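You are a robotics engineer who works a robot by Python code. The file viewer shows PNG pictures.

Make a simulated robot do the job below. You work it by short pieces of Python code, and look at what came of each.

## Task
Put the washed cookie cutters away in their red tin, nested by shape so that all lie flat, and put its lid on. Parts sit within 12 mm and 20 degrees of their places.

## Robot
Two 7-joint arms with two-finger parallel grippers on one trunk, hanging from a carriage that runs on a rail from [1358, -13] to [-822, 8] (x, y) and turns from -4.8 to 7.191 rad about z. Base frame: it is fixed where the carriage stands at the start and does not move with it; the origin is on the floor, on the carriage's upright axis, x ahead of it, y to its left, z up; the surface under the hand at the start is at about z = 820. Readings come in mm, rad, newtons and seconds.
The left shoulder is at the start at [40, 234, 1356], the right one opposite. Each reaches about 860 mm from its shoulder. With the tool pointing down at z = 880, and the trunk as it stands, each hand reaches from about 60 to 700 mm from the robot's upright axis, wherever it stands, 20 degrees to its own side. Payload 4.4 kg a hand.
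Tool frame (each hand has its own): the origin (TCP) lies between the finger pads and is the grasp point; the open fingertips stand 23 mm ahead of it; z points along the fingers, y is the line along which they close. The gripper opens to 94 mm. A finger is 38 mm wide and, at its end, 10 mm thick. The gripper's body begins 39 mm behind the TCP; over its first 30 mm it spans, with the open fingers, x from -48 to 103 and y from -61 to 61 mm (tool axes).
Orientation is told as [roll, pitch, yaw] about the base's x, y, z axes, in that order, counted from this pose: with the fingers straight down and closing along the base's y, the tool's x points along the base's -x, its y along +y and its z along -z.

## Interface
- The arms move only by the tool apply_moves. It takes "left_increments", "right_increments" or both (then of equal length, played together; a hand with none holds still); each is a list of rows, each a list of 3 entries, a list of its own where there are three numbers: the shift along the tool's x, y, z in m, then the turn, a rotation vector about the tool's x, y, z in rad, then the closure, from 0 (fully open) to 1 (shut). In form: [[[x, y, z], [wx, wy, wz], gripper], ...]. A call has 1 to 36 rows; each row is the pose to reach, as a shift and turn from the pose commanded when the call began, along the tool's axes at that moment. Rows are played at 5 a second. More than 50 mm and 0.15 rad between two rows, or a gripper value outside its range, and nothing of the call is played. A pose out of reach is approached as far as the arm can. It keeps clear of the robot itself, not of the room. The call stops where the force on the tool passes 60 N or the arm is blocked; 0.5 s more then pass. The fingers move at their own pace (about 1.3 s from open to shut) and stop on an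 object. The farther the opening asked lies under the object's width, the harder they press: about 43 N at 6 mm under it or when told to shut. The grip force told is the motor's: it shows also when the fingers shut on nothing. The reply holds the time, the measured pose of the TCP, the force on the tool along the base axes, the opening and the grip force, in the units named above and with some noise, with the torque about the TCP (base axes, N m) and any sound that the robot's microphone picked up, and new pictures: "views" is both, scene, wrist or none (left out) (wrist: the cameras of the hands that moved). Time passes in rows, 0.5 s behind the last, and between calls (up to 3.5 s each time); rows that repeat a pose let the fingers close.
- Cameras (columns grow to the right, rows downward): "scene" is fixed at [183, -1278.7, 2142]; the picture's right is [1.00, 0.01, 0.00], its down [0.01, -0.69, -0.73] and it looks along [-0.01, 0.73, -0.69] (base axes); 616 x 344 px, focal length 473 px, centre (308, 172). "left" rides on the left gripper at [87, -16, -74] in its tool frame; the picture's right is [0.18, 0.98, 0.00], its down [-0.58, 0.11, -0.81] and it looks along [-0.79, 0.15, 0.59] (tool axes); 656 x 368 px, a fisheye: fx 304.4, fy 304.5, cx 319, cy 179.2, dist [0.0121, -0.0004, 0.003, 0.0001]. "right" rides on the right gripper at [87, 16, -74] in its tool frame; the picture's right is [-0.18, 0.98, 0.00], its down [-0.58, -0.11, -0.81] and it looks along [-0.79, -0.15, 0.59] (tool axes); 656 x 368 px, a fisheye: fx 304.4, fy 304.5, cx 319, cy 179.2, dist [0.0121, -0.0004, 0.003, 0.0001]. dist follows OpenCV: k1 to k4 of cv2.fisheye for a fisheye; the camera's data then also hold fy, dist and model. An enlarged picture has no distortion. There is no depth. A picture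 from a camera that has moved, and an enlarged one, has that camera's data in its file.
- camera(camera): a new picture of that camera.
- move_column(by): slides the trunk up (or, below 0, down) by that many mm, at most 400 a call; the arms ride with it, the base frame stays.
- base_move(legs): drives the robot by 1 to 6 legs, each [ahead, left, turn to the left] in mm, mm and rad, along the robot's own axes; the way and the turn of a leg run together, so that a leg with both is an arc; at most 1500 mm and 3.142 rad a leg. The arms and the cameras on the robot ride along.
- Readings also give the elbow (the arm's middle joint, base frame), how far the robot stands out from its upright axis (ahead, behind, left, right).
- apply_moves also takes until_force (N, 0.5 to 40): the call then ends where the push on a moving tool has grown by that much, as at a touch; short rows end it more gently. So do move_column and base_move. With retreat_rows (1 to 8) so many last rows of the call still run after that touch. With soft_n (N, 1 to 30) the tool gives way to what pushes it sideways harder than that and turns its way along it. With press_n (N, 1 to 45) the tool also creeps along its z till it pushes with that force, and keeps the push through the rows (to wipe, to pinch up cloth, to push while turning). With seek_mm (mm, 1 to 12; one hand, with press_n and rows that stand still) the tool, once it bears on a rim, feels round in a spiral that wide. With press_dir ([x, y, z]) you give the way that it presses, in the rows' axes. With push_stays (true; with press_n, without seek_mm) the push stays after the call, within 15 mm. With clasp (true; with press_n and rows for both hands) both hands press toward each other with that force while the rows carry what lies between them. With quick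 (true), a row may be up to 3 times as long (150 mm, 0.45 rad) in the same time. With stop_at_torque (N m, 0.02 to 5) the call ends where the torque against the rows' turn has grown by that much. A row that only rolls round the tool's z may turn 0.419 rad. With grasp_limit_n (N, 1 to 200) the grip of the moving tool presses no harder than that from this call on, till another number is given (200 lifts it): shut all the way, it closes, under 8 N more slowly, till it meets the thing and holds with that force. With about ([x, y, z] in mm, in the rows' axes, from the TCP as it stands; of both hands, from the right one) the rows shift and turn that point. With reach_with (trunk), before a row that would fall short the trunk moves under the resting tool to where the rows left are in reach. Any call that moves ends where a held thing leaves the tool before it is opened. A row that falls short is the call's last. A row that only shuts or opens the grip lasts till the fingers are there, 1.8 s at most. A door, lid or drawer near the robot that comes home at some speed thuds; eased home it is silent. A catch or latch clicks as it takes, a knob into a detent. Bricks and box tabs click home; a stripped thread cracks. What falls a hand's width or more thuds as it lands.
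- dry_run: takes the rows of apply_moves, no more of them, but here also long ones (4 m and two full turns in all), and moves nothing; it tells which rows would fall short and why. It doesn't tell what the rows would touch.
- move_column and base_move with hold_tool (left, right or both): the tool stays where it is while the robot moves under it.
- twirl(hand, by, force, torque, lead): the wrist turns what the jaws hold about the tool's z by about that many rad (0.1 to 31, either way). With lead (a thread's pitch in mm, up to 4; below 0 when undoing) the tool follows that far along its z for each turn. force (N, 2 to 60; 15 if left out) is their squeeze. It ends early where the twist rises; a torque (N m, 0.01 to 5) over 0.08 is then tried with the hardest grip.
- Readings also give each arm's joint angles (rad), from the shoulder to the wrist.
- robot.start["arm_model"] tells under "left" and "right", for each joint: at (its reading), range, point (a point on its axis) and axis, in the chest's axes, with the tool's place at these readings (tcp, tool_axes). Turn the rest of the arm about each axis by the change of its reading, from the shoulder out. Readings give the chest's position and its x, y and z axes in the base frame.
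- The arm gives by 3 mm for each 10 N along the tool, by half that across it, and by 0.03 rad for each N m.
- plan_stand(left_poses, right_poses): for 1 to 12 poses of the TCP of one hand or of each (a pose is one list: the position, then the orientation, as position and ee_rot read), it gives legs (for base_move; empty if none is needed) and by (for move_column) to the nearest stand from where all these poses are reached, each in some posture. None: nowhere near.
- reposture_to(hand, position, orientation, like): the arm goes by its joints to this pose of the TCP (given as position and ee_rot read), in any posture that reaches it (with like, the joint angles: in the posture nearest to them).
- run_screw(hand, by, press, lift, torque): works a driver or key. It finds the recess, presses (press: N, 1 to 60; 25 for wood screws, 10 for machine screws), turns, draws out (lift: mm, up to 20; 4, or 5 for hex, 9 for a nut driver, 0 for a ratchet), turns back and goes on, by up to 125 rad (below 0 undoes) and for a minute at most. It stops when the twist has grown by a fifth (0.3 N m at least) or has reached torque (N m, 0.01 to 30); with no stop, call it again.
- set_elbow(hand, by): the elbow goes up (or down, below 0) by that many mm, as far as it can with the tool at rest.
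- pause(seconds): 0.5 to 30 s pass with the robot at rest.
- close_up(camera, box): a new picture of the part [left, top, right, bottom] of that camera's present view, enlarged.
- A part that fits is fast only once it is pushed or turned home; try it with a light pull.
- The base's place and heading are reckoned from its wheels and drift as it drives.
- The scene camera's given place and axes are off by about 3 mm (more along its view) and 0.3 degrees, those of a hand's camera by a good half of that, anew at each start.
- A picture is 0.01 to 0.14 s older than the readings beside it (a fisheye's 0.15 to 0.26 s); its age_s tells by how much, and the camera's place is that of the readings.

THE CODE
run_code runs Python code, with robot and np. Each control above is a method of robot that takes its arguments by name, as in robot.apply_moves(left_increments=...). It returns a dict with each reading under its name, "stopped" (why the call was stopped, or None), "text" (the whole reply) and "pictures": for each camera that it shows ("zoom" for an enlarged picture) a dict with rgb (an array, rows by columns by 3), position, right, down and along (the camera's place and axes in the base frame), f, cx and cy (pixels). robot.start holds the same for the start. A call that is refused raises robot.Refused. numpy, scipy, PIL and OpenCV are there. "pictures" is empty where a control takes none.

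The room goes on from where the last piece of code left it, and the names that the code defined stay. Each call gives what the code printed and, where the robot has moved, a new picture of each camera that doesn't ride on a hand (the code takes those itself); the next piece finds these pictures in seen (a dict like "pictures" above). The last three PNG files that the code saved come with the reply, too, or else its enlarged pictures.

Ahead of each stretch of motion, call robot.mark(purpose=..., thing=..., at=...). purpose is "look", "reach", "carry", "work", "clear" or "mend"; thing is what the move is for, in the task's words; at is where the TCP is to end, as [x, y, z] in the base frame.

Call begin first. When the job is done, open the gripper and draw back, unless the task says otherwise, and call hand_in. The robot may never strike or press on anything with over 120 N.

Request:
begin()

```text
The code runs in /workdir/runs/start0.
time: 0.0
left_position: [495.9, 375.0, 1040.5]
left_ee_rot: [-0.001, 0.0, 0.0]
left_contact_force: [0.6, 0.5, -0.3]
left_ft_torque: [-0.03, 0.02, 0.0]
left_gripper_width: 93.8
left_grasp_force: 0.0
left_joint angles: [0.754, -0.347, 0.887, 1.737, -0.824, -1.929, -0.974]
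left_elbow: [301.0, 131.0, 1106.3]
right_position: [612.3, -102.3, 1168.9]
right_ee_rot: [0.0, 0.0, 0.001]
right_contact_force: [0.0, 0.0, 0.5]
right_ft_torque: [-0.01, -0.01, -0.03]
right_gripper_width: 93.9
right_grasp_force: 0.1
right_joint angles: [1.279, 0.342, -1.148, 1.34, -1.92, 1.808, -2.244]
right_elbow: [391.6, -331.0, 1266.3]
trunk travel left (down, up): [-573.0, 197.0]
robot x, y, heading: [1.4, 2.4, -0.003]
stands out: [667.0, 94.0, 436.0, 415.0]
chest position: [0.6, -1.2, 1356.4]
chest axes: [[1.0, 0.0, 0.0], [0.0, 1.0, 0.0], [0.0, 0.0, 1.0]]
at 0 s; pictures: scene
```

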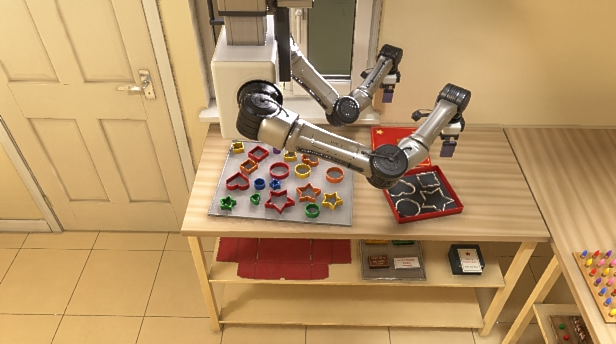

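```python
import json
print(robot.start.keys())
print(robot.start['text'])
print(robot.start['arm_model'])
print({k:{a:b for a,b in v.items() if a!='rgb'} for k,v in robot.start['pictures'].items()})
from PIL import Image
def save(p,name):
    Image.fromarray(np.asarray(p['rgb']).astype(np.uint8)).save(name)
r=robot.close_up(camera='scene',box=[200,125,360,235]); save(r['pictures']['zoom'],'a.png'); z1=r['pictures']['zoom']
print({a:b for a,b in z1.items() if a!='rgb'}, z1['rgb'].shape)
r=robot.close_up(camera='scene',box=[355,120,485,230]); save(r['pictures']['zoom'],'b.png'); z2=r['pictures']['zoom']
```

```text
dict_keys(['stopped', 'text', 'time', 'left_position', 'left_ee_rot', 'left_contact_force', 'left_ft_torque', 'left_gripper_width', 'left_grasp_force', 'left_joint angles', 'left_elbow', 'right_position', 'right_ee_rot', 'right_contact_force', 'right_ft_torque', 'right_gripper_width', 'right_grasp_force', 'right_joint angles', 'right_elbow', 'trunk travel left (down, up)', 'robot x, y, heading', 'stands out', 'chest position', 'chest axes', 'pictures', 'arm_model'])
time: 0.0
left_position: [495.9, 375.0, 1040.5]
left_ee_rot: [-0.001, 0.0, 0.0]
left_contact_force: [0.6, 0.5, -0.3]
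left_ft_torque: [-0.03, 0.02, 0.0]
left_gripper_width: 93.8
left_grasp_force: 0.0
left_joint angles: [0.754, -0.347, 0.887, 1.737, -0.824, -1.929, -0.974]
left_elbow: [301.0, 131.0, 1106.3]
right_position: [612.3, -102.3, 1168.9]
right_ee_rot: [0.0, 0.0, 0.001]
right_contact_force: [0.0, 0.0, 0.5]
right_ft_torque: [-0.01, -0.01, -0.03]
right_gripper_width: 93.9
right_grasp_force: 0.1
right_joint angles: [1.279, 0.342, -1.148, 1.34, -1.92, 1.808, -2.244]
right_elbow: [391.6, -331.0, 1266.3]
trunk travel left (down, up): [-573.0, 197.0]
robot x, y, heading: [1.4, 2.4, -0.003]
stands out: [667.0, 94.0, 436.0, 415.0]
chest position: [0.6, -1.2, 1356.4]
chest axes: [[1.0, 0.0, 0.0], [0.0, 1.0, 0.0], [0.0, 0.0, 1.0]]
{'left': {'at': [0.75363, -0.34767, 0.88663, 1.7373, -0.8238, -1.92876, -0.97459], 'range': [[-1.15192, 2.96706], [-0.40143, 2.56563], [-2.56563, 2.56563], [0.03491, 2.51327], [-2.86234, 2.86234], [-2.00713, 2.00713], [-3.00197, 3.00197]], 'point': [[40.0, 161.4, 0.0], [40.0, 234.4, 0.0], [112.3, 196.1, -77.0], [301.0, 129.6, -249.2], [378.9, 203.6, -232.7], [495.4, 375.1, -155.1], [495.4, 375.1, -210.1]], 'axis': [[0.0, -1.0, 0.0], [0.7292, 0.0, 0.6843], [-0.6434, 0.3406, 0.6856], [0.4178, -0.5942, 0.6873], [-0.526, -0.775, -0.3503], [0.8275, -0.5615, 0.0], [0.0, 0.0, 1.0]], 'slides': [False, False, False, False, False, False, False], 'tcp': [495.4, 375.1, -317.1], 'tool_axes': [[-1.0, 0.0001, 0.0], [0.0001, 1.0, 0.0], [0.0, 0.0, -1.0]]}, 'right': {'at': [1.28002, 0.34174, -1.14773, 1.34006, -1.92056, 1.80903, -2.24414], 'range': [[-1.15192, 2.96706], [-0.40143, 2.56563], [-2.56563, 2.56563], [0.03491, 2.51327], [-2.86234, 2.86234], [-2.00713, 2.00713], [-3.00197, 3.00197]], 'point': [[40.0, -161.4, 0.0], [40.0, -234.3, 0.0], [141.4, -272.0, -30.3], [390.9, -333.0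, -91.6], [478.5, -270.2, -77.4], [612.7, -102.1, -25.2], [612.7, -102.1, -80.2]], 'axis': [[0.0, -1.0, 0.0], [-0.2866, 0.0, -0.958], [0.9026, -0.3351, -0.2701], [0.1295, -0.3869, 0.913], [0.606, 0.7597, 0.2359], [-0.7817, 0.6236, -0.0002], [0.0001, -0.0002, -1.0]], 'slides': [False, False, False, False, False, False, False], 'tcp': [612.7, -102.1, -187.2], 'tool_axes': [[-1.0, 0.0001, -0.0001], [0.0001, 1.0, -0.0002], [0.0001, -0.0002, -1.0]]}}
{'scene': {'position': array([  183. , -1278.7,  2142. ]), 'right': array([1.  , 0.01, 0.  ]), 'down': array([ 0.0069, -0.6867, -0.7269]), 'along': array([-0.0073,  0.7268, -0.6868]), 'f': 472.6, 'cx': 308.0, 'cy': 172.0, 'age_s': 0.055}, 'right': {'position': array([ 525.6,  -86.5, 1244.1]), 'right': array([ 1.815e-01,  9.834e-01, -7.000e-04]), 'down': array([ 0.5825, -0.107 ,  0.8058]), 'along': array([ 0.7923, -0.1466, -0.5923]), 'f': 304.4, 'cx': 319.0, 'cy': 179.2, 'fy': 304.5, 'dist': array([ 0.0121, -0.0004,  0.003 ,  0.0001]), 'model': 'fisheye', 'age_s': 0.196}, 'left': {'position': array([ 408. ,  358.2, 1114.5]), 'right': array([-0.1838,  0.9829,  0.0011]), 'down': array([0.5812, 0.1077, 0.8066]), 'along': array([ 0.7927,  0.1489, -0.5911]), 'f': 304.4, 'cx': 319.0, 'cy': 179.2, 'fy': 304.5, 'dist': array([ 0.0121, -0.0004,  0.003 ,  0.0001]), 'model': 'fisheye', 'age_s': 0.21}}
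{'position': array([  183. , -1278.7,  2142. ]), 'right': array([1.  , 0.01, 0.  ]), 'down': array([ 0.0069, -0.6867, -0.7269]), 'along': array([-0.0073,  0.7268, -0.6868]), 'f': 1477.8, 'cx': 395.6, 'cy': 147.0, 'age_s': 0.055} (344, 616, 3)
at 0 s; pictures: a.png, b.png
```

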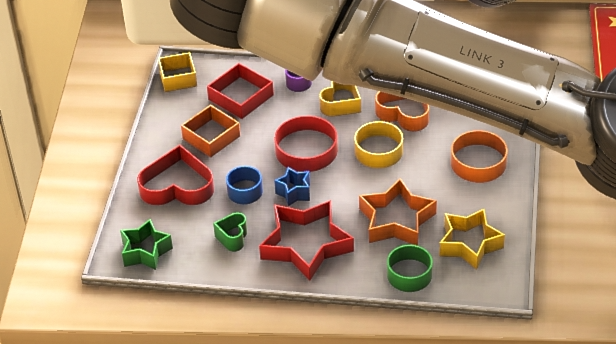

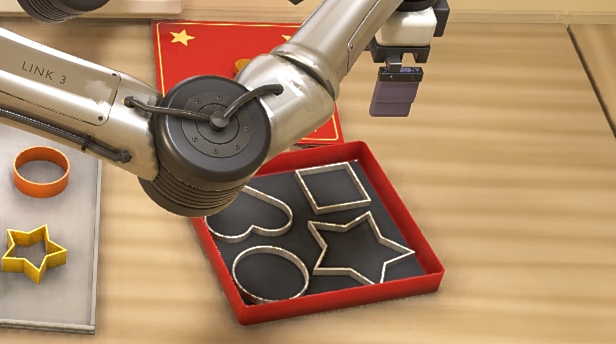

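```python
import cv2
def P(p): return {a:b for a,b in p.items() if a!='rgb'}
def ray(p,u,v):
    if p.get('model')=='fisheye':
        K=np.array([[p['f'],0,p['cx']],[0,p['fy'],p['cy']],[0,0,1]])
        xy=cv2.fisheye.undistortPoints(np.array([[[u,v]]],float),K,np.array(p['dist'],float))[0,0]
    else:
        xy=np.array([(u-p['cx'])/p['f'],(v-p['cy'])/p.get('fy',p['f'])])
    d=xy[0]*np.array(p['right'])+xy[1]*np.array(p['down'])+np.array(p['along'])
    return d/np.linalg.norm(d)
def onz(p,u,v,z):
    d=ray(p,u,v); o=np.array(p['position'],float)
    return o+d*(z-o[2])/d[2]
sc=robot.start['pictures']['scene']
for n,(u,v) in dict(trayTL=(233,141),trayBL=(208,214),trayBR=(352,225),tinBL=(400,223),tinBR=(463,210),tinTR=(438,166),lidTL=(371,127),tableBL=(182,232),tableBR=(550,238),tableTL=(209,124)).items():
    print(n,onz(sc,u,v,820).round())
l=robot.camera(camera='left')['pictures']['left']; save(l,'a.png')
r=robot.camera(camera='right')['pictures']['right']; save(r,'b.png')
r=robot.close_up(camera='scene',box=[350,230,500,300]); save(r['pictures']['zoom'],'c.png')
```

```text
trayTL [-161.  315.  820.]
trayBL [-201. -111.  820.]
trayBR [ 332. -159.  820.]
tinBL [ 508. -148.  820.]
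tinBR [753. -82. 820.]
tinTR [705. 162. 820.]
lidTL [451. 420. 820.]
tableBL [-280. -198.  820.]
tableBR [1031. -212.  820.]
tableTL [-286.  435.  820.]
at 0 s; pictures: a.png, b.png, c.png
```

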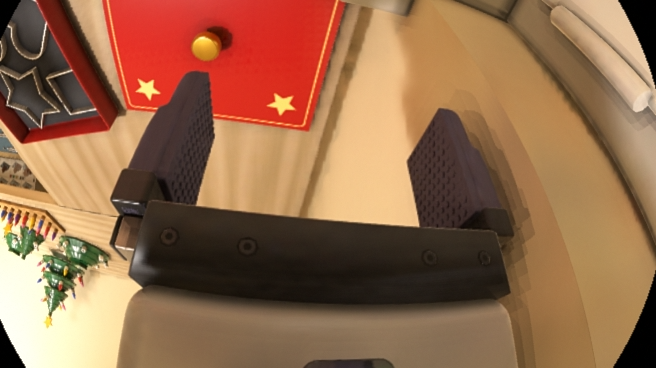

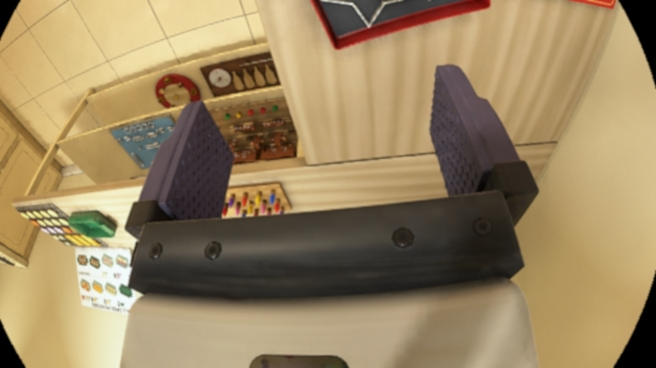

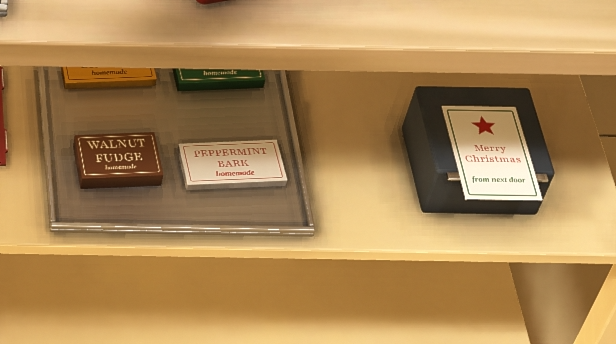

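```python
import os
def zoom(cam,box):
    return robot.close_up(camera=cam,box=[int(b) for b in box])['pictures']['zoom']
Z0={}
for n,b in dict(t1=[205,132,307,189],t2=[260,132,362,189],t3=[205,170,307,227],t4=[260,170,362,227],tin=[372,163,474,225],lid=[350,120,452,177]).items():
    Z0[n]=zoom('scene',b); print(n,Z0[n]['f'],Z0[n]['rgb'].shape)
save({'rgb':np.vstack([np.hstack([Z0['t1']['rgb'],Z0['t2']['rgb']]),np.hstack([Z0['t3']['rgb'],Z0['t4']['rgb']])])},'a.png')
save({'rgb':cv2.resize(Z0['tin']['rgb'],None,fx=2,fy=2,interpolation=cv2.INTER_CUBIC)},'b.png')
save(Z0['lid'],'c.png')
```

```text
t1 2852.0 (344, 616, 3)
t2 2852.0 (344, 616, 3)
t3 2852.0 (344, 616, 3)
t4 2852.0 (344, 616, 3)
tin 2622.0 (344, 616, 3)
lid 2852.0 (344, 616, 3)
at 0 s; pictures: a.png, b.png, c.png
```

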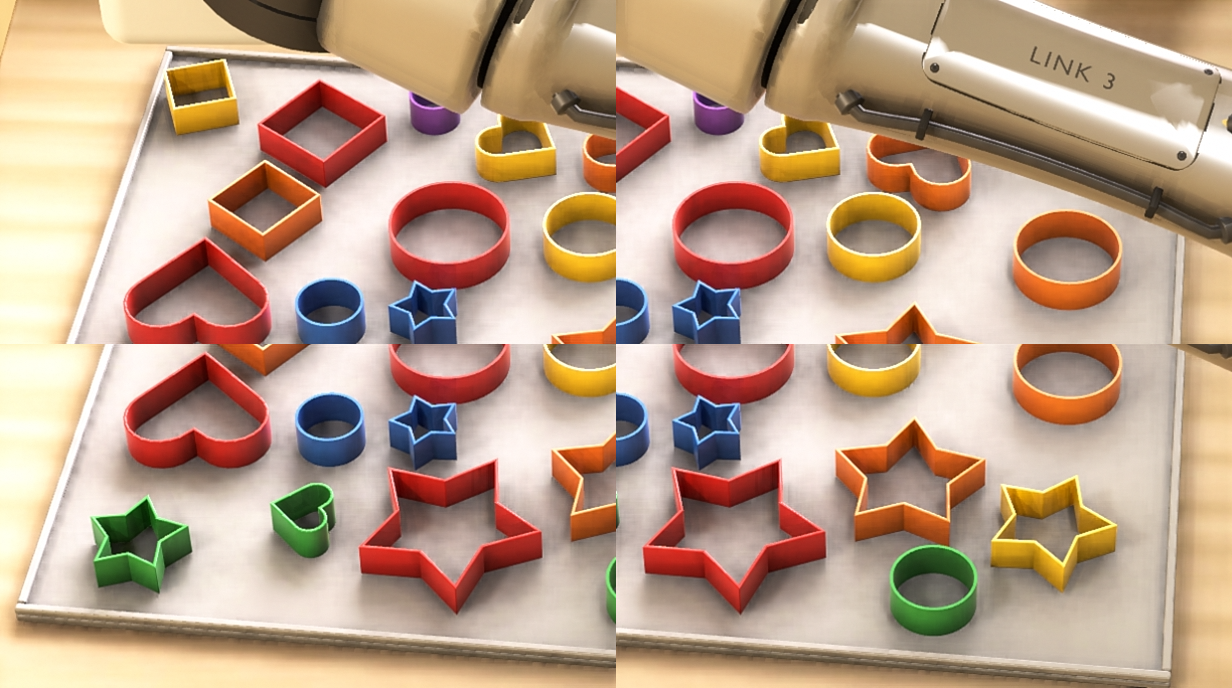

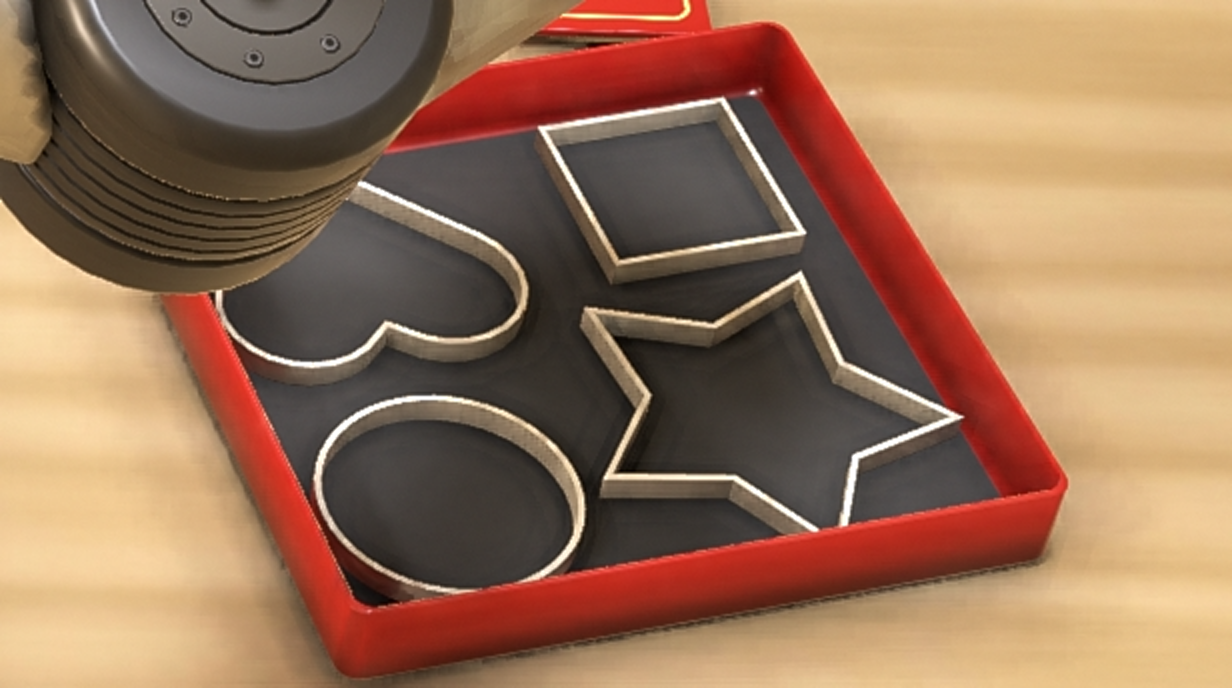

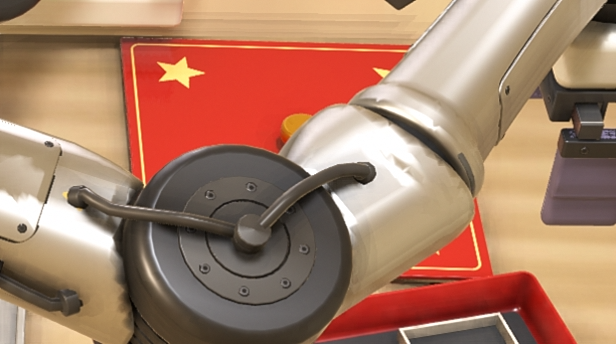

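```python
def proj(p,X):
    X=np.asarray(X,float); sh=X.shape[:-1]; D=X.reshape(-1,3)-np.asarray(p['position'],float)
    R=np.array([p['right'],p['down'],p['along']],float)
    c=D@R.T
    if p.get('model')=='fisheye':
        r=np.hypot(c[:,0],c[:,1]); th=np.arctan2(r,c[:,2]); k=p['dist']
        td=th*(1+k[0]*th**2+k[1]*th**4+k[2]*th**6+k[3]*th**8); s=td/np.maximum(r,1e-9)
        uv=np.c_[p['f']*c[:,0]*s+p['cx'],p['fy']*c[:,1]*s+p['cy']]
    else:
        uv=np.c_[p['f']*c[:,0]/c[:,2]+p['cx'],p.get('fy',p['f'])*c[:,1]/c[:,2]+p['cy']]
    return uv.reshape(sh+(2,))
def topview(ps,x0,x1,y0,y1,z,s=2.0):
    if isinstance(ps,dict): ps=[ps]
    xs=np.arange(x0,x1,1/s); ys=np.arange(y1,y0,-1/s)
    X=np.stack([*np.meshgrid(xs,ys),np.full((len(ys),len(xs)),z)],-1)
    acc=np.zeros(X.shape); w=np.zeros(X.shape[:2])
    for p in ps:
        uv=proj(p,X).astype(np.float32); im=np.asarray(p['rgb']).astype(np.float32); H,W=im.shape[:2]
        m=np.clip(np.minimum(np.minimum(uv[...,0],W-1-uv[...,0]),np.minimum(uv[...,1],H-1-uv[...,1])),0,20)
        acc+=cv2.remap(im,uv[...,0],uv[...,1],cv2.INTER_CUBIC)*m[...,None]; w+=m
    return np.clip(acc/np.maximum(w,1e-6)[...,None],0,255).astype(np.uint8)
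def grid(im,x0,x1,y0,y1,s,step=50):
    im=im.copy()
    for x in range(int(np.ceil(x0/step))*step,int(x1),step):
        u=int((x-x0)*s); cv2.line(im,(u,0),(u,8),(0,0,0),1); cv2.putText(im,str(x),(u+2,20),0,0.4,(0,0,255),1)
        for y in range(int(np.ceil(y0/step))*step,int(y1),step):
            v=int((y1-y)*s); cv2.drawMarker(im,(u,v),(0,0,255),cv2.MARKER_CROSS,6,1)
    for y in range(int(np.ceil(y0/step))*step,int(y1),step):
        v=int((y1-y)*s); cv2.putText(im,str(y),(2,v),0,0.4,(0,0,255),1)
    return im
for k in Z0: print(k,P(Z0[k]))
b=(-220,350,-170,340)
save({'rgb':grid(topview([Z0[k] for k in ['t1','t2','t3','t4']],*b,847,2),*b,2)},'a.png')
b=(440,780,-170,200)
save({'rgb':grid(topview([Z0['tin']],*b,832,3),*b,3)},'b.png')
```

```text
t1 {'position': array([  183. , -1278.7,  2142. ]), 'right': array([1.  , 0.01, 0.  ]), 'down': array([ 0.0069, -0.6867, -0.7269]), 'along': array([-0.0073,  0.7268, -0.6868]), 'f': 2852.0, 'cx': 621.8, 'cy': 241.4, 'age_s': 0.055}
t2 {'position': array([  183. , -1278.7,  2142. ]), 'right': array([1.  , 0.01, 0.  ]), 'down': array([ 0.0069, -0.6867, -0.7269]), 'along': array([-0.0073,  0.7268, -0.6868]), 'f': 2852.0, 'cx': 289.9, 'cy': 241.4, 'age_s': 0.055}
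t3 {'position': array([  183. , -1278.7,  2142. ]), 'right': array([1.  , 0.01, 0.  ]), 'down': array([ 0.0069, -0.6867, -0.7269]), 'along': array([-0.0073,  0.7268, -0.6868]), 'f': 2852.0, 'cx': 621.8, 'cy': 12.1, 'age_s': 0.055}
t4 {'position': array([  183. , -1278.7,  2142. ]), 'right': array([1.  , 0.01, 0.  ]), 'down': array([ 0.0069, -0.6867, -0.7269]), 'along': array([-0.0073,  0.7268, -0.6868]), 'f': 2852.0, 'cx': 289.9, 'cy': 12.1, 'age_s': 0.055}
tin {'position': array([  183. , -1278.7,  2142. ]), 'right': array([1.  , 0.01, 0.  ]), 'down': array([ 0.0069, -0.6867, -0.7269]), 'along': array([-0.0073,  0.7268, -0.6868]), 'f': 2622.0, 'cx': -330.1, 'cy': 49.9, 'age_s': 0.055}
lid {'position': array([  183. , -1278.7,  2142. ]), 'right': array([1.  , 0.01, 0.  ]), 'down': array([ 0.0069, -0.6867, -0.7269]), 'along': array([-0.0073,  0.7268, -0.6868]), 'f': 2852.0, 'cx': -253.3, 'cy': 313.8, 'age_s': 0.055}
at 0 s; pictures: a.png, b.png
```

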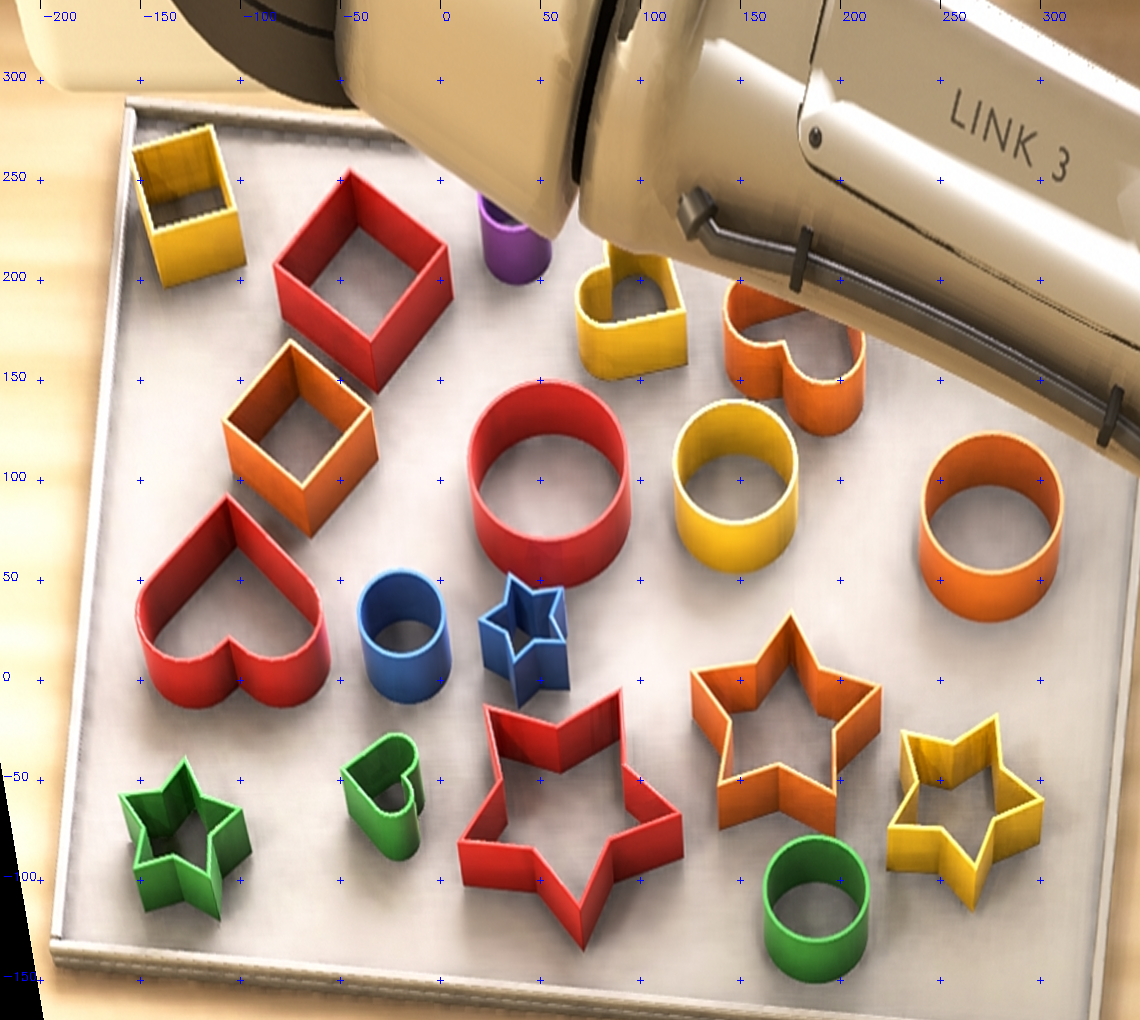

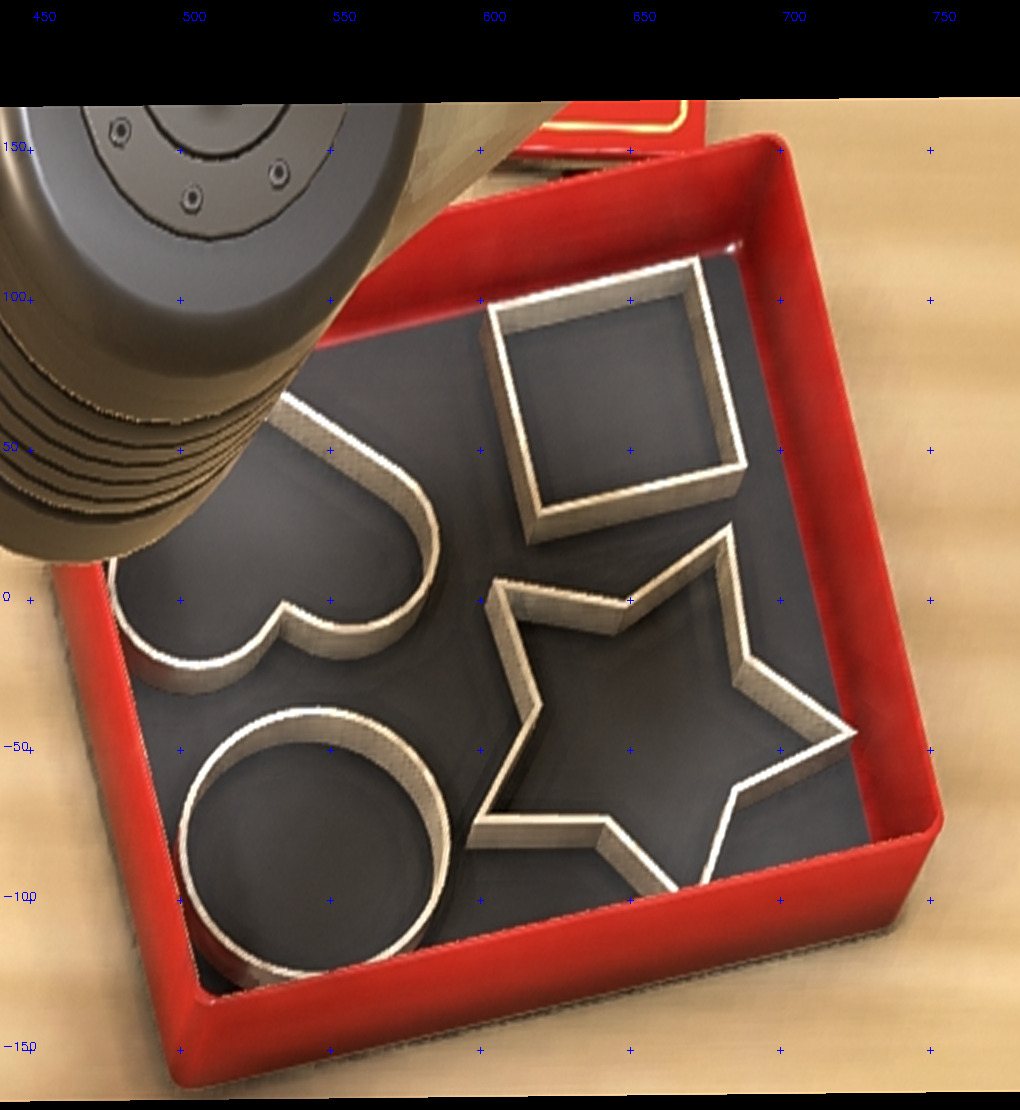

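```python
pts=[(-128,245),(-38,211),(36,240),(-104,41),(-126,-68),(188,-105),(262,-58),(276,89),(545,-80),(655,-43),(645,70),(530,15)]
for hand in ['left','right']:
  for yaw in [0,1.57,-1.57]:
    poses=[[x,y,860,0,0,yaw] for x,y in pts]
    try:
        r=robot.plan_stand(**{hand+'_poses':poses}); print(hand,yaw,r['text'])
    except Exception as e: print(hand,yaw,'ERR',e)
```

```text
left 0 legs: [[159.1, -1.5, 0.0]]
by: -100.0
left 1.57 legs: [[159.1, -1.5, 0.0]]
by: -100.0
left -1.57 legs: [[159.1, -1.5, 0.0]]
by: -100.0
right 0 legs: [[-65.9, 0.6, 0.0], [0.0, 0.0, 1.047]]
by: 0.0
right 1.57 legs: [[-65.9, 0.6, 0.0], [0.0, 0.0, 1.047]]
by: 0.0
right -1.57 legs: [[-65.9, 0.6, 0.0], [0.0, 0.0, 1.047]]
by: 0.0
at 0 s; pictures: scene
```

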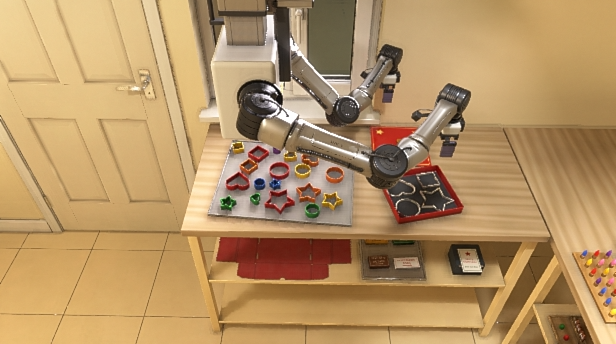

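```python
z=zoom('scene',[170,0,480,173]); save({'rgb':cv2.resize(z['rgb'],None,fx=2,fy=2,interpolation=cv2.INTER_CUBIC)},'a.png')
def ony(p,u,v,y):
    d=ray(p,u,v); o=np.array(p['position'],float)
    return o+d*(y-o[1])/d[1]
for y in (-90,-110,-130,-160):
    print(y,ony(sc,222,138,y).round(),ony(sc,213,62,y).round(),ony(sc,275,62,y).round())
print(proj(sc,[[40,-234,1356],[40,-161,1356],[0,0,1356],[391.6,-331,1266],[301,131,1106]]))
z=zoom('scene',[190,40,310,150]); save({'rgb':cv2.resize(z['rgb'],None,fx=2,fy=2,interpolation=cv2.INTER_CUBIC)},'b.png')
```

```text
-90 [-108.  -90. 1168.] [ -99.  -90. 1446.] [  77.  -90. 1447.]
-110 [-103. -110. 1184.] [ -94. -110. 1458.] [  79. -110. 1459.]
-130 [ -98. -130. 1201.] [ -90. -130. 1470.] [  81. -130. 1471.]
-160 [ -91. -160. 1225.] [ -82. -160. 1487.] [  84. -160. 1488.]
[[259.81769265 118.55218537]
 [261.96175839 103.14052209]
 [253.29644516  73.01322125]
 [387.961983   167.38663098]
 [343.97731789 113.67282773]]
at 0 s; pictures: a.png, b.png
```

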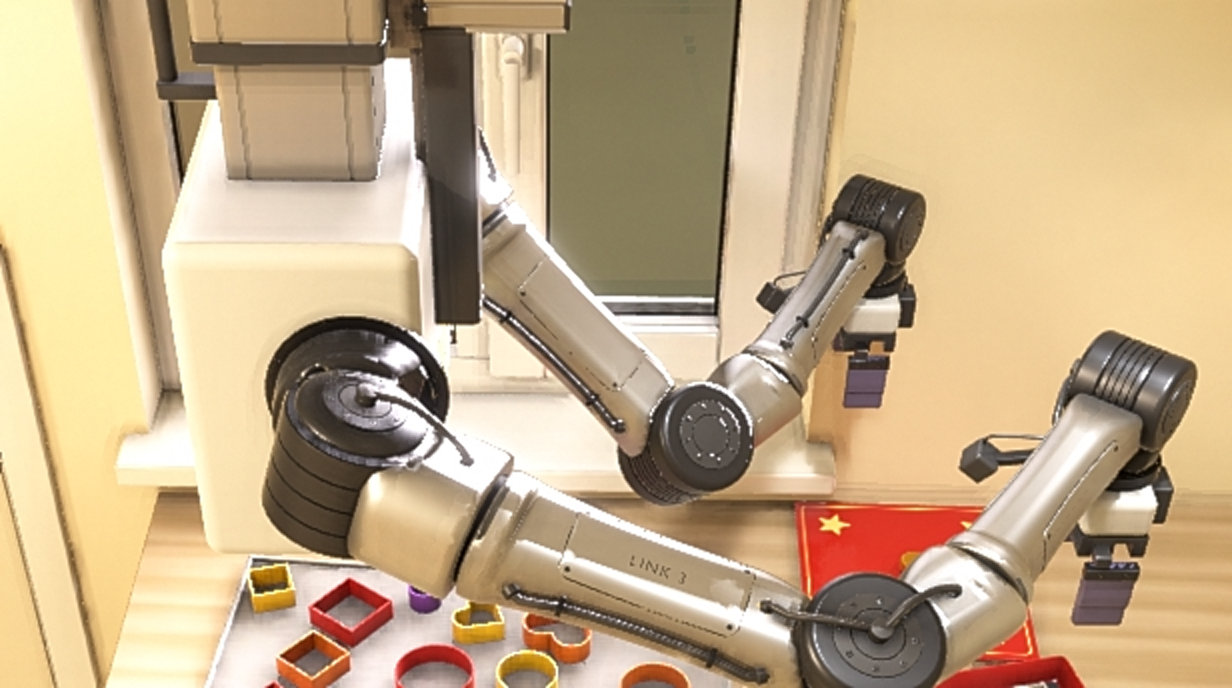

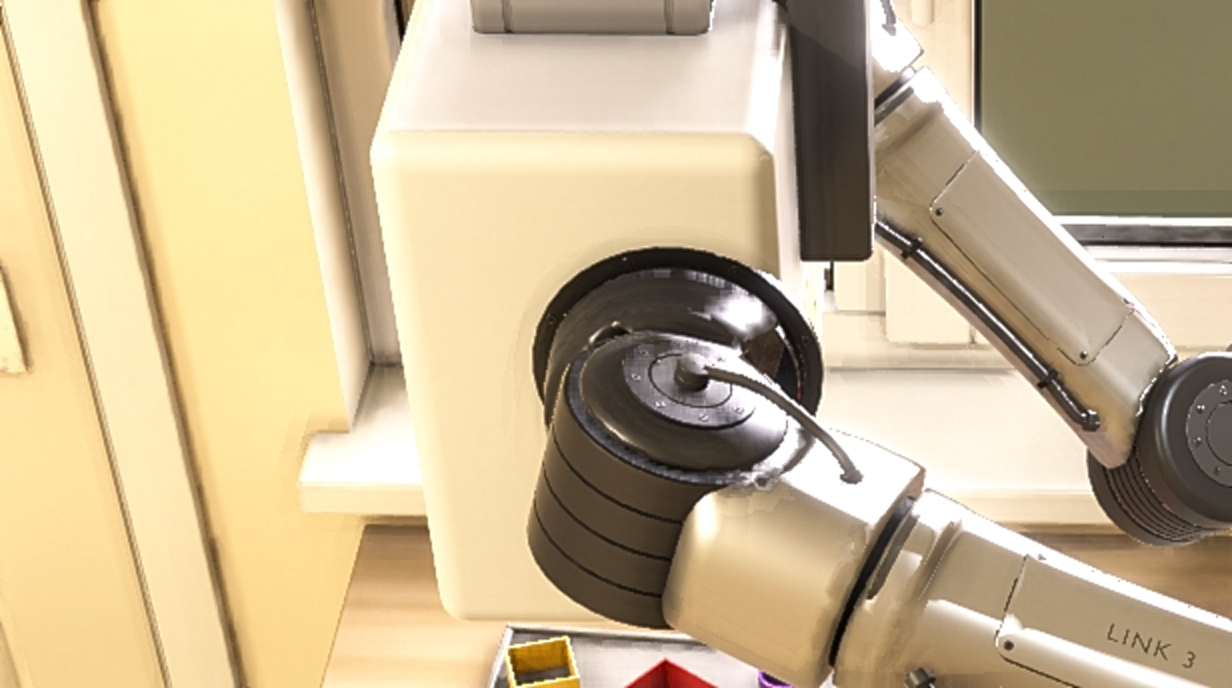

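```python
from scipy.spatial.transform import Rotation as Rot
R0=np.diag([-1.,1,-1])
def Rtool(rpy): return Rot.from_euler('xyz',rpy).as_matrix()@R0
def Ryaw(yaw): return Rtool([0,0,yaw])
def rows_from(p0,Rc,poses):
    out=[]
    for p,R,g in poses:
        out.append([[float(a) for a in Rc.T@(np.asarray(p,float)-p0)/1000],[float(a) for a in Rot.from_matrix(Rc.T@R).as_rotvec()],float(g)])
    return out
S0=robot.start
def emu(hand,xb,hd,dz,targets):
    c,s=np.cos(hd),np.sin(hd); poses=[]
    for x,y,z,yaw in targets:
        dx=x-xb
        poses.append(([c*dx+s*y,-s*dx+c*y,z-dz],Ryaw(yaw-hd),0))
    rows=rows_from(np.array(S0[hand+'_position']),Rtool(S0[hand+'_ee_rot']),poses)
    return robot.dry_run(**{hand+'_increments':rows})
t=[(655,-43,880,0),(645,70,880,0),(276,89,880,0),(36,240,880,0),(-128,245,880,0),(-104,41,880,0),(-126,-68,880,0),(188,-105,880,0),(545,-80,880,0)]
r=emu('left',160,0,-30,t); print(r)
r=emu('right',160,0,-30,t); print(r['text'])
r=emu('right',-66,1.047,0,t); print(r['text'])
```

```text
{'stopped': None, 'text': "left hand would fall short: row 1, 2, 3, 4, 5, 6, 7, 8, 9 (row 1: the arm would meet the robot's body; short by 438.0 mm and 0.0 rad; another posture of the arm reaches the last pose; with reach_with the robot looks for a place from which the rows are in reach)", 'left hand would fall short': "row 1, 2, 3, 4, 5, 6, 7, 8, 9 (row 1: the arm would meet the robot's body; short by 438.0 mm and 0.0 rad; another posture of the arm reaches the last pose; with reach_with the robot looks for a place from which the rows are in reach)", 'pictures': {}}
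right hand would fall short: row 3, 4, 5, 6, 7, 8, 9 (row 3: the arm would meet the other arm; short by 263.0 mm and 0.0 rad; another posture of the arm reaches the last pose; with reach_with the robot looks for a place from which the rows are in reach)
right hand would fall short: row 5, 8, 9 (row 5: the arm would meet the other arm; short by 102.0 mm and 0.0 rad; another posture of the arm reaches the last pose; with reach_with the robot looks for a place from which the rows are in reach)
at 0 s; pictures: scene
```

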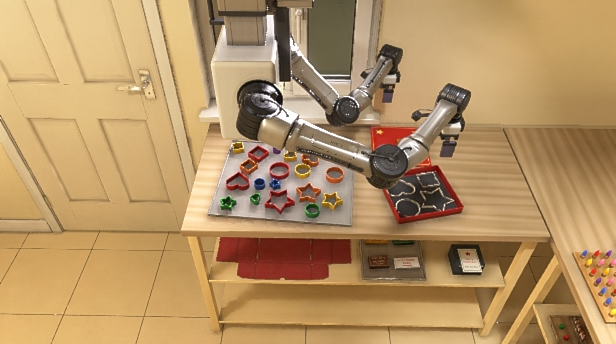

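```python
from scipy.optimize import least_squares
from scipy.ndimage import map_coordinates, gaussian_filter1d
try:
    import shapely; print('shapely',shapely.__version__)
except Exception as e: print(e)
def densify(V,n):
    V=np.asarray(V); out=[]
    for i in range(len(V)):
        a,b=V[i],V[(i+1)%len(V)]
        out.append(a+(b-a)*np.linspace(0,1,n,endpoint=False)[:,None])
    return np.vstack(out)
def outline(kind,s,off=0.0):
    # outer outline moved inward by off; local x axis = star tip / heart tip / square face normal; CCW
    if kind=='circle':
        a=np.linspace(0,2*np.pi,96,endpoint=False); return (s[0]-off)*np.c_[np.cos(a),np.sin(a)]
    if kind=='square':
        h=s[0]-off; return densify([(h,-h),(h,h),(-h,h),(-h,-h)],24)
    if kind=='star':
        R,r=s[0],s[1]; A=np.array([R,0]); B=r*np.array([np.cos(np.pi/5),np.sin(np.pi/5)])
        dist=abs(A[0]*B[1])/np.linalg.norm(A-B); k=(dist-off)/dist
        a=np.arange(10)*np.pi/5; rr=np.where(np.arange(10)%2==0,R,r)*k
        return densify(np.c_[rr*np.cos(a),rr*np.sin(a)],12)
    if kind=='heart':
        r,d,L=s; D=np.hypot(L,d); al=np.arctan2(d,L)+np.arcsin(r/D)
        r2=r-off; L2=L-off/np.sin(al); a0=np.pi/2-al
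        a1=np.pi+np.arcsin(min(d/r2,1.0))
        aa=np.linspace(a0,a1,41); arc=np.c_[r2*np.cos(aa),d+r2*np.sin(aa)]
        fl=np.array([L2,0])+(arc[0]-[L2,0])*np.linspace(0,1,20,endpoint=False)[:,None]
        half=np.vstack([fl,arc]); return np.vstack([half,(half[1:-1]*[1,-1])[::-1]])
def place(o,V):
    c,s=np.cos(o['th']),np.sin(o['th']); return V@np.array([[c,s],[-s,c]])+[o['x'],o['y']]
def curves(o):
    out=[]
    for off in (0,o['t']):
        V=place(o,outline(o['kind'],o['s'],off))
        for z in (o['z']+o['h'],o['z']):
            X=np.c_[V,np.full(len(V),z)]
            if 'T' in o: X=X@o['T'][:3,:3].T+o['T'][:3,3]
            out.append(X)
    return out  # top outer, bottom outer, top inner, bottom inner
def rmask(p,o,ss=2):
    H,W=p['rgb'].shape[:2]; m=np.zeros((H*ss,W*ss),np.uint8)
    c=[np.clip(((proj(p,X)+PXO+.5)*ss-.5)*16,-2e6,2e6).astype(np.int32) for X in curves(o)]
    n=len(c[0])
    for a,b in ((0,1),(2,3),(0,2)):
        for i in range(n):
            j=(i+1)%n; cv2.fillConvexPoly(m,np.array([c[a][i],c[a][j],c[b][j],c[b][i]]),1,8,4)
    return m
PXO=-0.5
def samp(im,uv,order=1):
    sh=uv.shape[:-1]; u=uv.reshape(-1,2)
    if im.ndim==2: return map_coordinates(im,[u[:,1],u[:,0]],order=order,mode='nearest').reshape(sh)
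    return np.stack([map_coordinates(im[...,k],[u[:,1],u[:,0]],order=order,mode='nearest') for k in range(im.shape[2])],-1).reshape(sh+(im.shape[2],))
def draw(p,objs,k=2,which=(0,1,2),col=(0,255,255),im=None):
    if im is None: im=cv2.resize(np.asarray(p['rgb']).astype(np.uint8),None,fx=k,fy=k,interpolation=cv2.INTER_CUBIC)
    for o in objs:
        cs=curves(o)
        for w in which:
            X=cs[w]
            if ((X-p['position'])@np.asarray(p['along'])).min()<5: continue
            uv=(proj(p,X)+PXO+.5)*k-.5
            if np.abs(uv).max()>2e4: continue
            cv2.polylines(im,[(uv*16).astype(np.int32)],True,col,1,cv2.LINE_AA,4)
    return im
def mk(kind,x,y,deg,s,z=825,h=22,t=1.7): return dict(kind=kind,x=float(x),y=float(y),th=np.radians(deg),s=list(map(float,s)),z=z,h=h,t=t)
C={
'circle_red':mk('circle',54.5,109.5,0,[40.5]),'circle_orange':mk('circle',276,89,0,[36]),'circle_yellow':mk('circle',147.5,109,0,[31]),
'circle_green':mk('circle',188,-105,0,[26.5]),'circle_blue':mk('circle',-19.5,33.5,0,[22]),'circle_purple':mk('circle',36,243,0,[17]),
'square_red':mk('square',-39.5,212,52,[31]),'square_orange':mk('square',-71.5,133.5,52,[26.3]),'square_yellow':mk('square',-128,249,19,[21.3]),
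'star_red':mk('star',62,-58.5,-11,[59,30]),'star_orange':mk('star',172.5,-15.5,86.5,[50,25.5]),'star_yellow':mk('star',262,-55,-6,[41,21]),
'star_green':mk('star',-128.5,-71,88,[33,17]),'star_blue':mk('star',41.5,31,-28,[24,12.5]),
'heart_red':mk('heart',-105.5,35,90.5,[25.5,22,58]),'heart_orange':mk('heart',177,179,72,[19.5,17.5,43]),'heart_yellow':mk('heart',90,201,-31,[15.5,13,34]),'heart_green':mk('heart',-23,-47,175,[11,9.5,26])}
ims=[draw(Z0[k],C.values(),1) for k in ['t1','t2','t3','t4']]
save({'rgb':np.vstack([np.hstack(ims[:2]),np.hstack(ims[2:])])},'a.png')
```

```text
No module named 'shapely'
at 0 s; pictures: a.png
```

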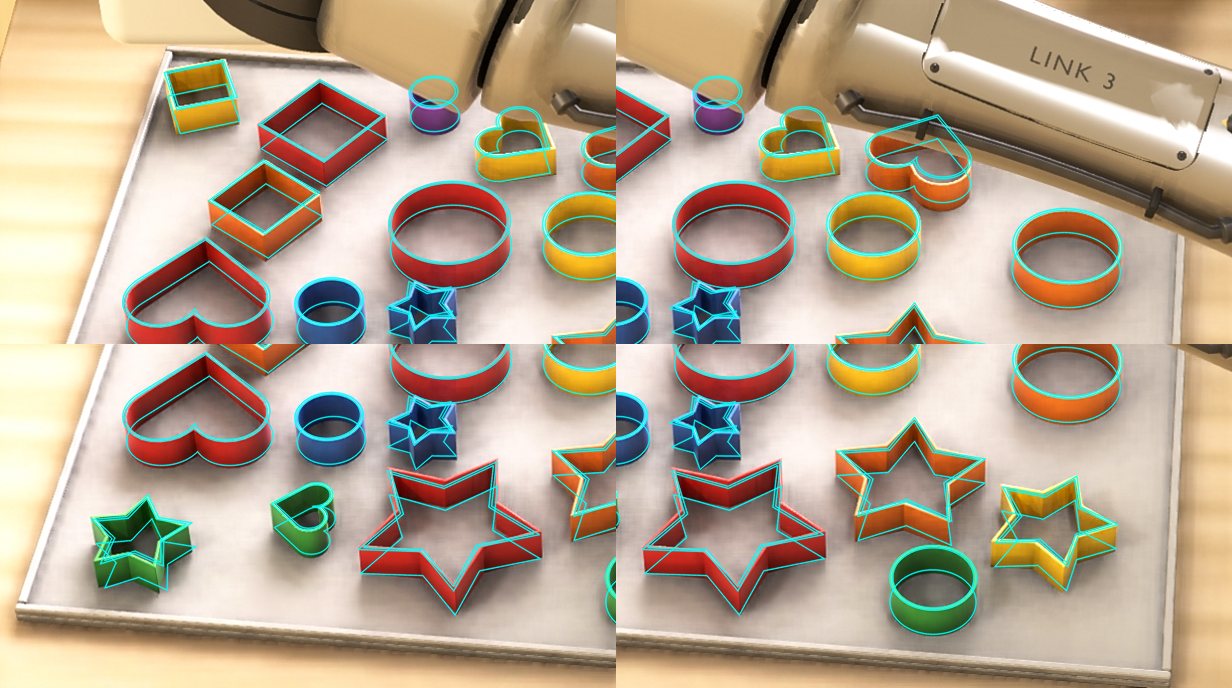

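```python
import copy
def getv(o,keys): return np.array([o['s'][int(k[1])] if k[0]=='s' and len(k)==2 else o[k] for k in keys],float)
def setv(o,keys,v):
    o=dict(o); o['s']=list(o['s'])
    for k,a in zip(keys,v):
        if k[0]=='s' and len(k)==2: o['s'][int(k[1])]=float(a)
        else: o[k]=float(a)
    return o
def mids(o):
    return np.stack([(X+np.roll(X,-1,0))/2 for X in curves(o)])
def silh_meas(p,o,others=(),rng=3.0,thr=12,bg=None):
    im=np.asarray(p['rgb']).astype(float); H,W=im.shape[:2]
    cs=np.stack(curves(o)); 
    if ((cs-p['position'])@np.asarray(p['along'])).min()<5: return None
    uv=proj(p,cs)+PXO
    m=(uv+np.roll(uv,-1,1))/2; tg=np.roll(uv,-1,1)-uv; tg/=np.linalg.norm(tg,axis=-1,keepdims=True)+1e-9
    n=np.stack([tg[...,1],-tg[...,0]],-1)
    inside=(m[...,0]>6)&(m[...,0]<W-7)&(m[...,1]>6)&(m[...,1]<H-7)
    if inside.sum()<5: return None
    M=rmask(p,o).astype(float); Mo=np.zeros_like(M)
    for q in others: Mo=np.maximum(Mo,rmask(p,q))
    f=lambda A,d: samp(A,(m+n*d+.5)*2-.5)
    a=np.maximum(f(M,1.5),f(M,3.5)); b=np.maximum(f(M,-1.5),f(M,-3.5))
    sg=np.where(a<0.1,1,-1); ok=inside&((a<.1)^(b<.1))&(np.maximum(f(Mo,3),f(Mo,-3))<.1)
    n=n*sg[...,None]
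    ds=np.arange(-rng-2,rng+2.01,.25)
    idx=np.argwhere(ok)
    if len(idx)<5: return None
    mm=m[ok]; nn=n[ok]
    pr=samp(im,mm[:,None]+nn[:,None]*ds[None,:,None])
    ch=pr-pr.mean(-1,keepdims=True)
    cin=np.median(ch[:,ds<-1].reshape(-1,3),0); cin/=np.linalg.norm(cin)
    sig=(ch@cin)/(pr.mean(-1)+60)*100
    lum=pr.mean(-1)
    g=-gaussian_filter1d(sig,3,axis=1,order=1)*4
    g2=np.linalg.norm(gaussian_filter1d(pr,3,axis=1,order=1),axis=-1)*4
    gg=np.where(g>0,g2,0); gg[:,np.abs(ds)>rng]=0
    k=gg.argmax(1); k=np.clip(k,1,len(ds)-2); i=np.arange(len(k))
    y0,y1,y2=g2[i,k-1],g2[i,k],g2[i,k+1]; d=ds[k]+.25*np.clip((y0-y2)/(2*(y0-2*y1+y2)-1e-9),-1,1)
    good=(gg[i,k]>thr)&(np.abs(ds[k])<rng-.1)
    if bg is not None: good&=bg(pr[:,-2],mm)
    return dict(p=p,idx=idx[good],uv=(mm+nn*d[:,None])[good],n=nn[good])
def resid(o,ms,cam=None):
    X=mids(o); out=[]
    for m in ms:
        p=m['p'] if cam is None else cam(m['p'])
        out.append(((proj(p,X[m['idx'][:,0],m['idx'][:,1]])+PXO-m['uv'])*m['n']).sum(1)*m.get('w',1))
    return np.concatenate(out)
def fit_silh(o,pics,keys,others=(),rngs=(6,3,2,2),bg=None):
    for rng in rngs:
        ms=[m for m in (silh_meas(p,o,others,rng,bg=bg) for p in pics) if m is not None]
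        r=least_squares(lambda v:resid(setv(o,keys,v),ms),getv(o,keys),loss='cauchy',f_scale=max(.4,rng/5),x_scale=[.03 if k=='th' else 1 for k in keys])
        o=setv(o,keys,r.x)
    return o,ms,np.median(np.abs(r.fun))
def show(n,o): print('%-14s x %.1f y %.1f th %.1f s %s z %.1f h %.2f t %.2f'%(n,o['x'],o['y'],np.degrees(o['th']),np.round(o['s'],2),o['z'],o['h'],o['t']),end=' ')
def avgzoom(cam,box,n=3):
    ps=[zoom(cam,box) for _ in range(n)]; p=dict(ps[0]); p['rgb']=np.mean([q['rgb'].astype(float) for q in ps],0); return p
ZC={}
for n,o in C.items():
    u,v=proj(sc,[o['x'],o['y'],836])
    ZC[n]=zoom('scene',[round(u)-51,round(v)-28,round(u)+51,round(v)+29])
C['heart_orange'].update(x=178,y=175,th=np.radians(69))
C['star_green']['th']=np.radians(86)
greybg=lambda c,uv:(c.max(1)-c.min(1))/(c.max(1)+1)<0.25
MS0={}
for n,o in C.items():
    keys=['x','y','h']+(['th'] if o['kind']!='circle' else [])+['s%d'%i for i in range(len(o['s']))]
    if n in('circle_purple',): keys.remove('h')
    oth=[q for k,q in C.items() if k!=n and np.hypot(q['x']-o['x'],q['y']-o['y'])<130]
    C[n],MS0[n],e=fit_silh(o,[ZC[n]],keys,oth,bg=greybg); show(n,C[n]); print('e %.2f n %d'%(e,len(MS0[n][0]['uv'])))
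ims=[draw(Z0[k],C.values(),1) for k in ['t1','t2','t3','t4']]
save({'rgb':np.vstack([np.hstack(ims[:2]),np.hstack(ims[2:])])},'a.png')
```

```text
circle_red     x 54.1 y 107.6 th 0.0 s [40.31] z 825.0 h 22.04 t 1.70 e 0.19 n 163
circle_orange  x 276.0 y 86.3 th 0.0 s [35.75] z 825.0 h 22.00 t 1.70 e 0.17 n 161
circle_yellow  x 147.8 y 106.7 th 0.0 s [31.24] z 825.0 h 21.71 t 1.70 e 0.13 n 134
circle_green   x 188.1 y -106.4 th 0.0 s [26.66] z 825.0 h 21.38 t 1.70 e 0.11 n 127
circle_blue    x -19.1 y 31.2 th 0.0 s [22.14] z 825.0 h 21.96 t 1.70 e 0.16 n 124
circle_purple  x 36.5 y 239.3 th 0.0 s [17.4] z 825.0 h 22.00 t 1.70 e 0.06 n 61
square_red     x -39.4 y 210.5 th 51.7 s [31.34] z 825.0 h 21.98 t 1.70 e 0.12 n 140
square_orange  x -71.3 y 130.8 th 49.4 s [26.77] z 825.0 h 21.64 t 1.70 e 0.05 n 95
square_yellow  x -128.8 y 245.8 th 16.2 s [21.25] z 825.0 h 24.38 t 1.70 e 0.12 n 78
star_red       x 62.6 y -57.6 th -10.8 s [59.73 33.46] z 825.0 h 21.75 t 1.70 e 0.17 n 162
star_orange    x 171.8 y -16.7 th 85.4 s [50.73 28.54] z 825.0 h 22.01 t 1.70 e 0.19 n 151
star_yellow    x 260.5 y -56.1 th -8.1 s [41.8  23.32] z 825.0 h 21.97 t 1.70 e 0.24 n 127
star_green     x -130.8 y -72.7 th 83.4 s [33.  18.4] z 825.0 h 22.50 t 1.70 e 0.20 n 122
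star_blue      x 43.7 y 27.8 th -33.5 s [22.06 11.99] z 825.0 h 24.67 t 1.70 e 0.20 n 75
code8:25: RuntimeWarning: invalid value encountered in arcsin
  r,d,L=s; D=np.hypot(L,d); al=np.arctan2(d,L)+np.arcsin(r/D)
heart_red      x -105.2 y 31.8 th 90.6 s [24.88 21.9  60.13] z 825.0 h 22.21 t 1.70 e 0.17 n 187
code8:27: RuntimeWarning: invalid value encountered in arcsin
  a1=np.pi+np.arcsin(min(d/r2,1.0))
heart_orange   x 177.2 y 174.7 th 58.3 s [20.3  17.75 49.66] z 825.0 h 22.31 t 1.70 e 0.16 n 110
heart_yellow   x 90.8 y 200.3 th -32.9 s [14.5  14.96 35.94] z 825.0 h 24.43 t 1.70 e 0.29 n 100
heart_green    x -22.9 y -51.0 th 173.6 s [10.6   9.37 25.45] z 825.0 h 24.57 t 1.70 e 0.12 n 127
at 0 s; pictures: a.png
```

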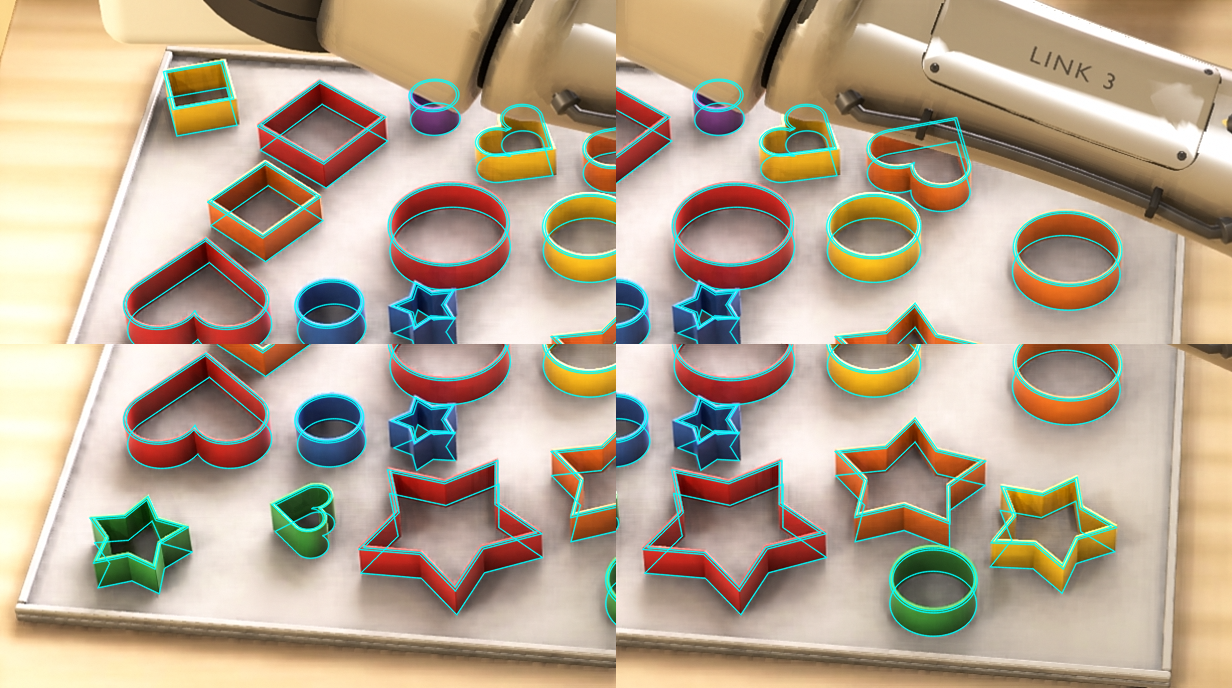

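```python
def crop(p,o,objs=None,half=60,k=5,ov=True):
    u,v=proj(p,[o['x'],o['y'],o['z']+o['h']/2]); q=dict(p); u0,v0=int(u-half),int(v-half)
    im=np.asarray(p['rgb']).astype(np.uint8); im=cv2.copyMakeBorder(im,400,400,400,400,0)[v0+400:v0+400+2*half,u0+400:u0+400+2*half]
    q['rgb']=im; q['cx']=p['cx']-u0; q['cy']=p['cy']-v0
    return draw(q,([o] if objs is None else objs) if ov else [],k)
ns=['square_yellow','star_blue','heart_green','heart_yellow']
save({'rgb':np.vstack([np.hstack([crop(ZC[n],C[n],half=52,k=3,ov=ov) for n in ns]) for ov in (False,True)])},'a.png')
ns=['circle_blue','circle_purple','star_green','heart_orange']
save({'rgb':np.vstack([np.hstack([crop(ZC[n],C[n],half=62,k=3,ov=ov) for n in ns]) for ov in (False,True)])},'b.png')
```

```text
at 0 s; pictures: a.png, b.png
```

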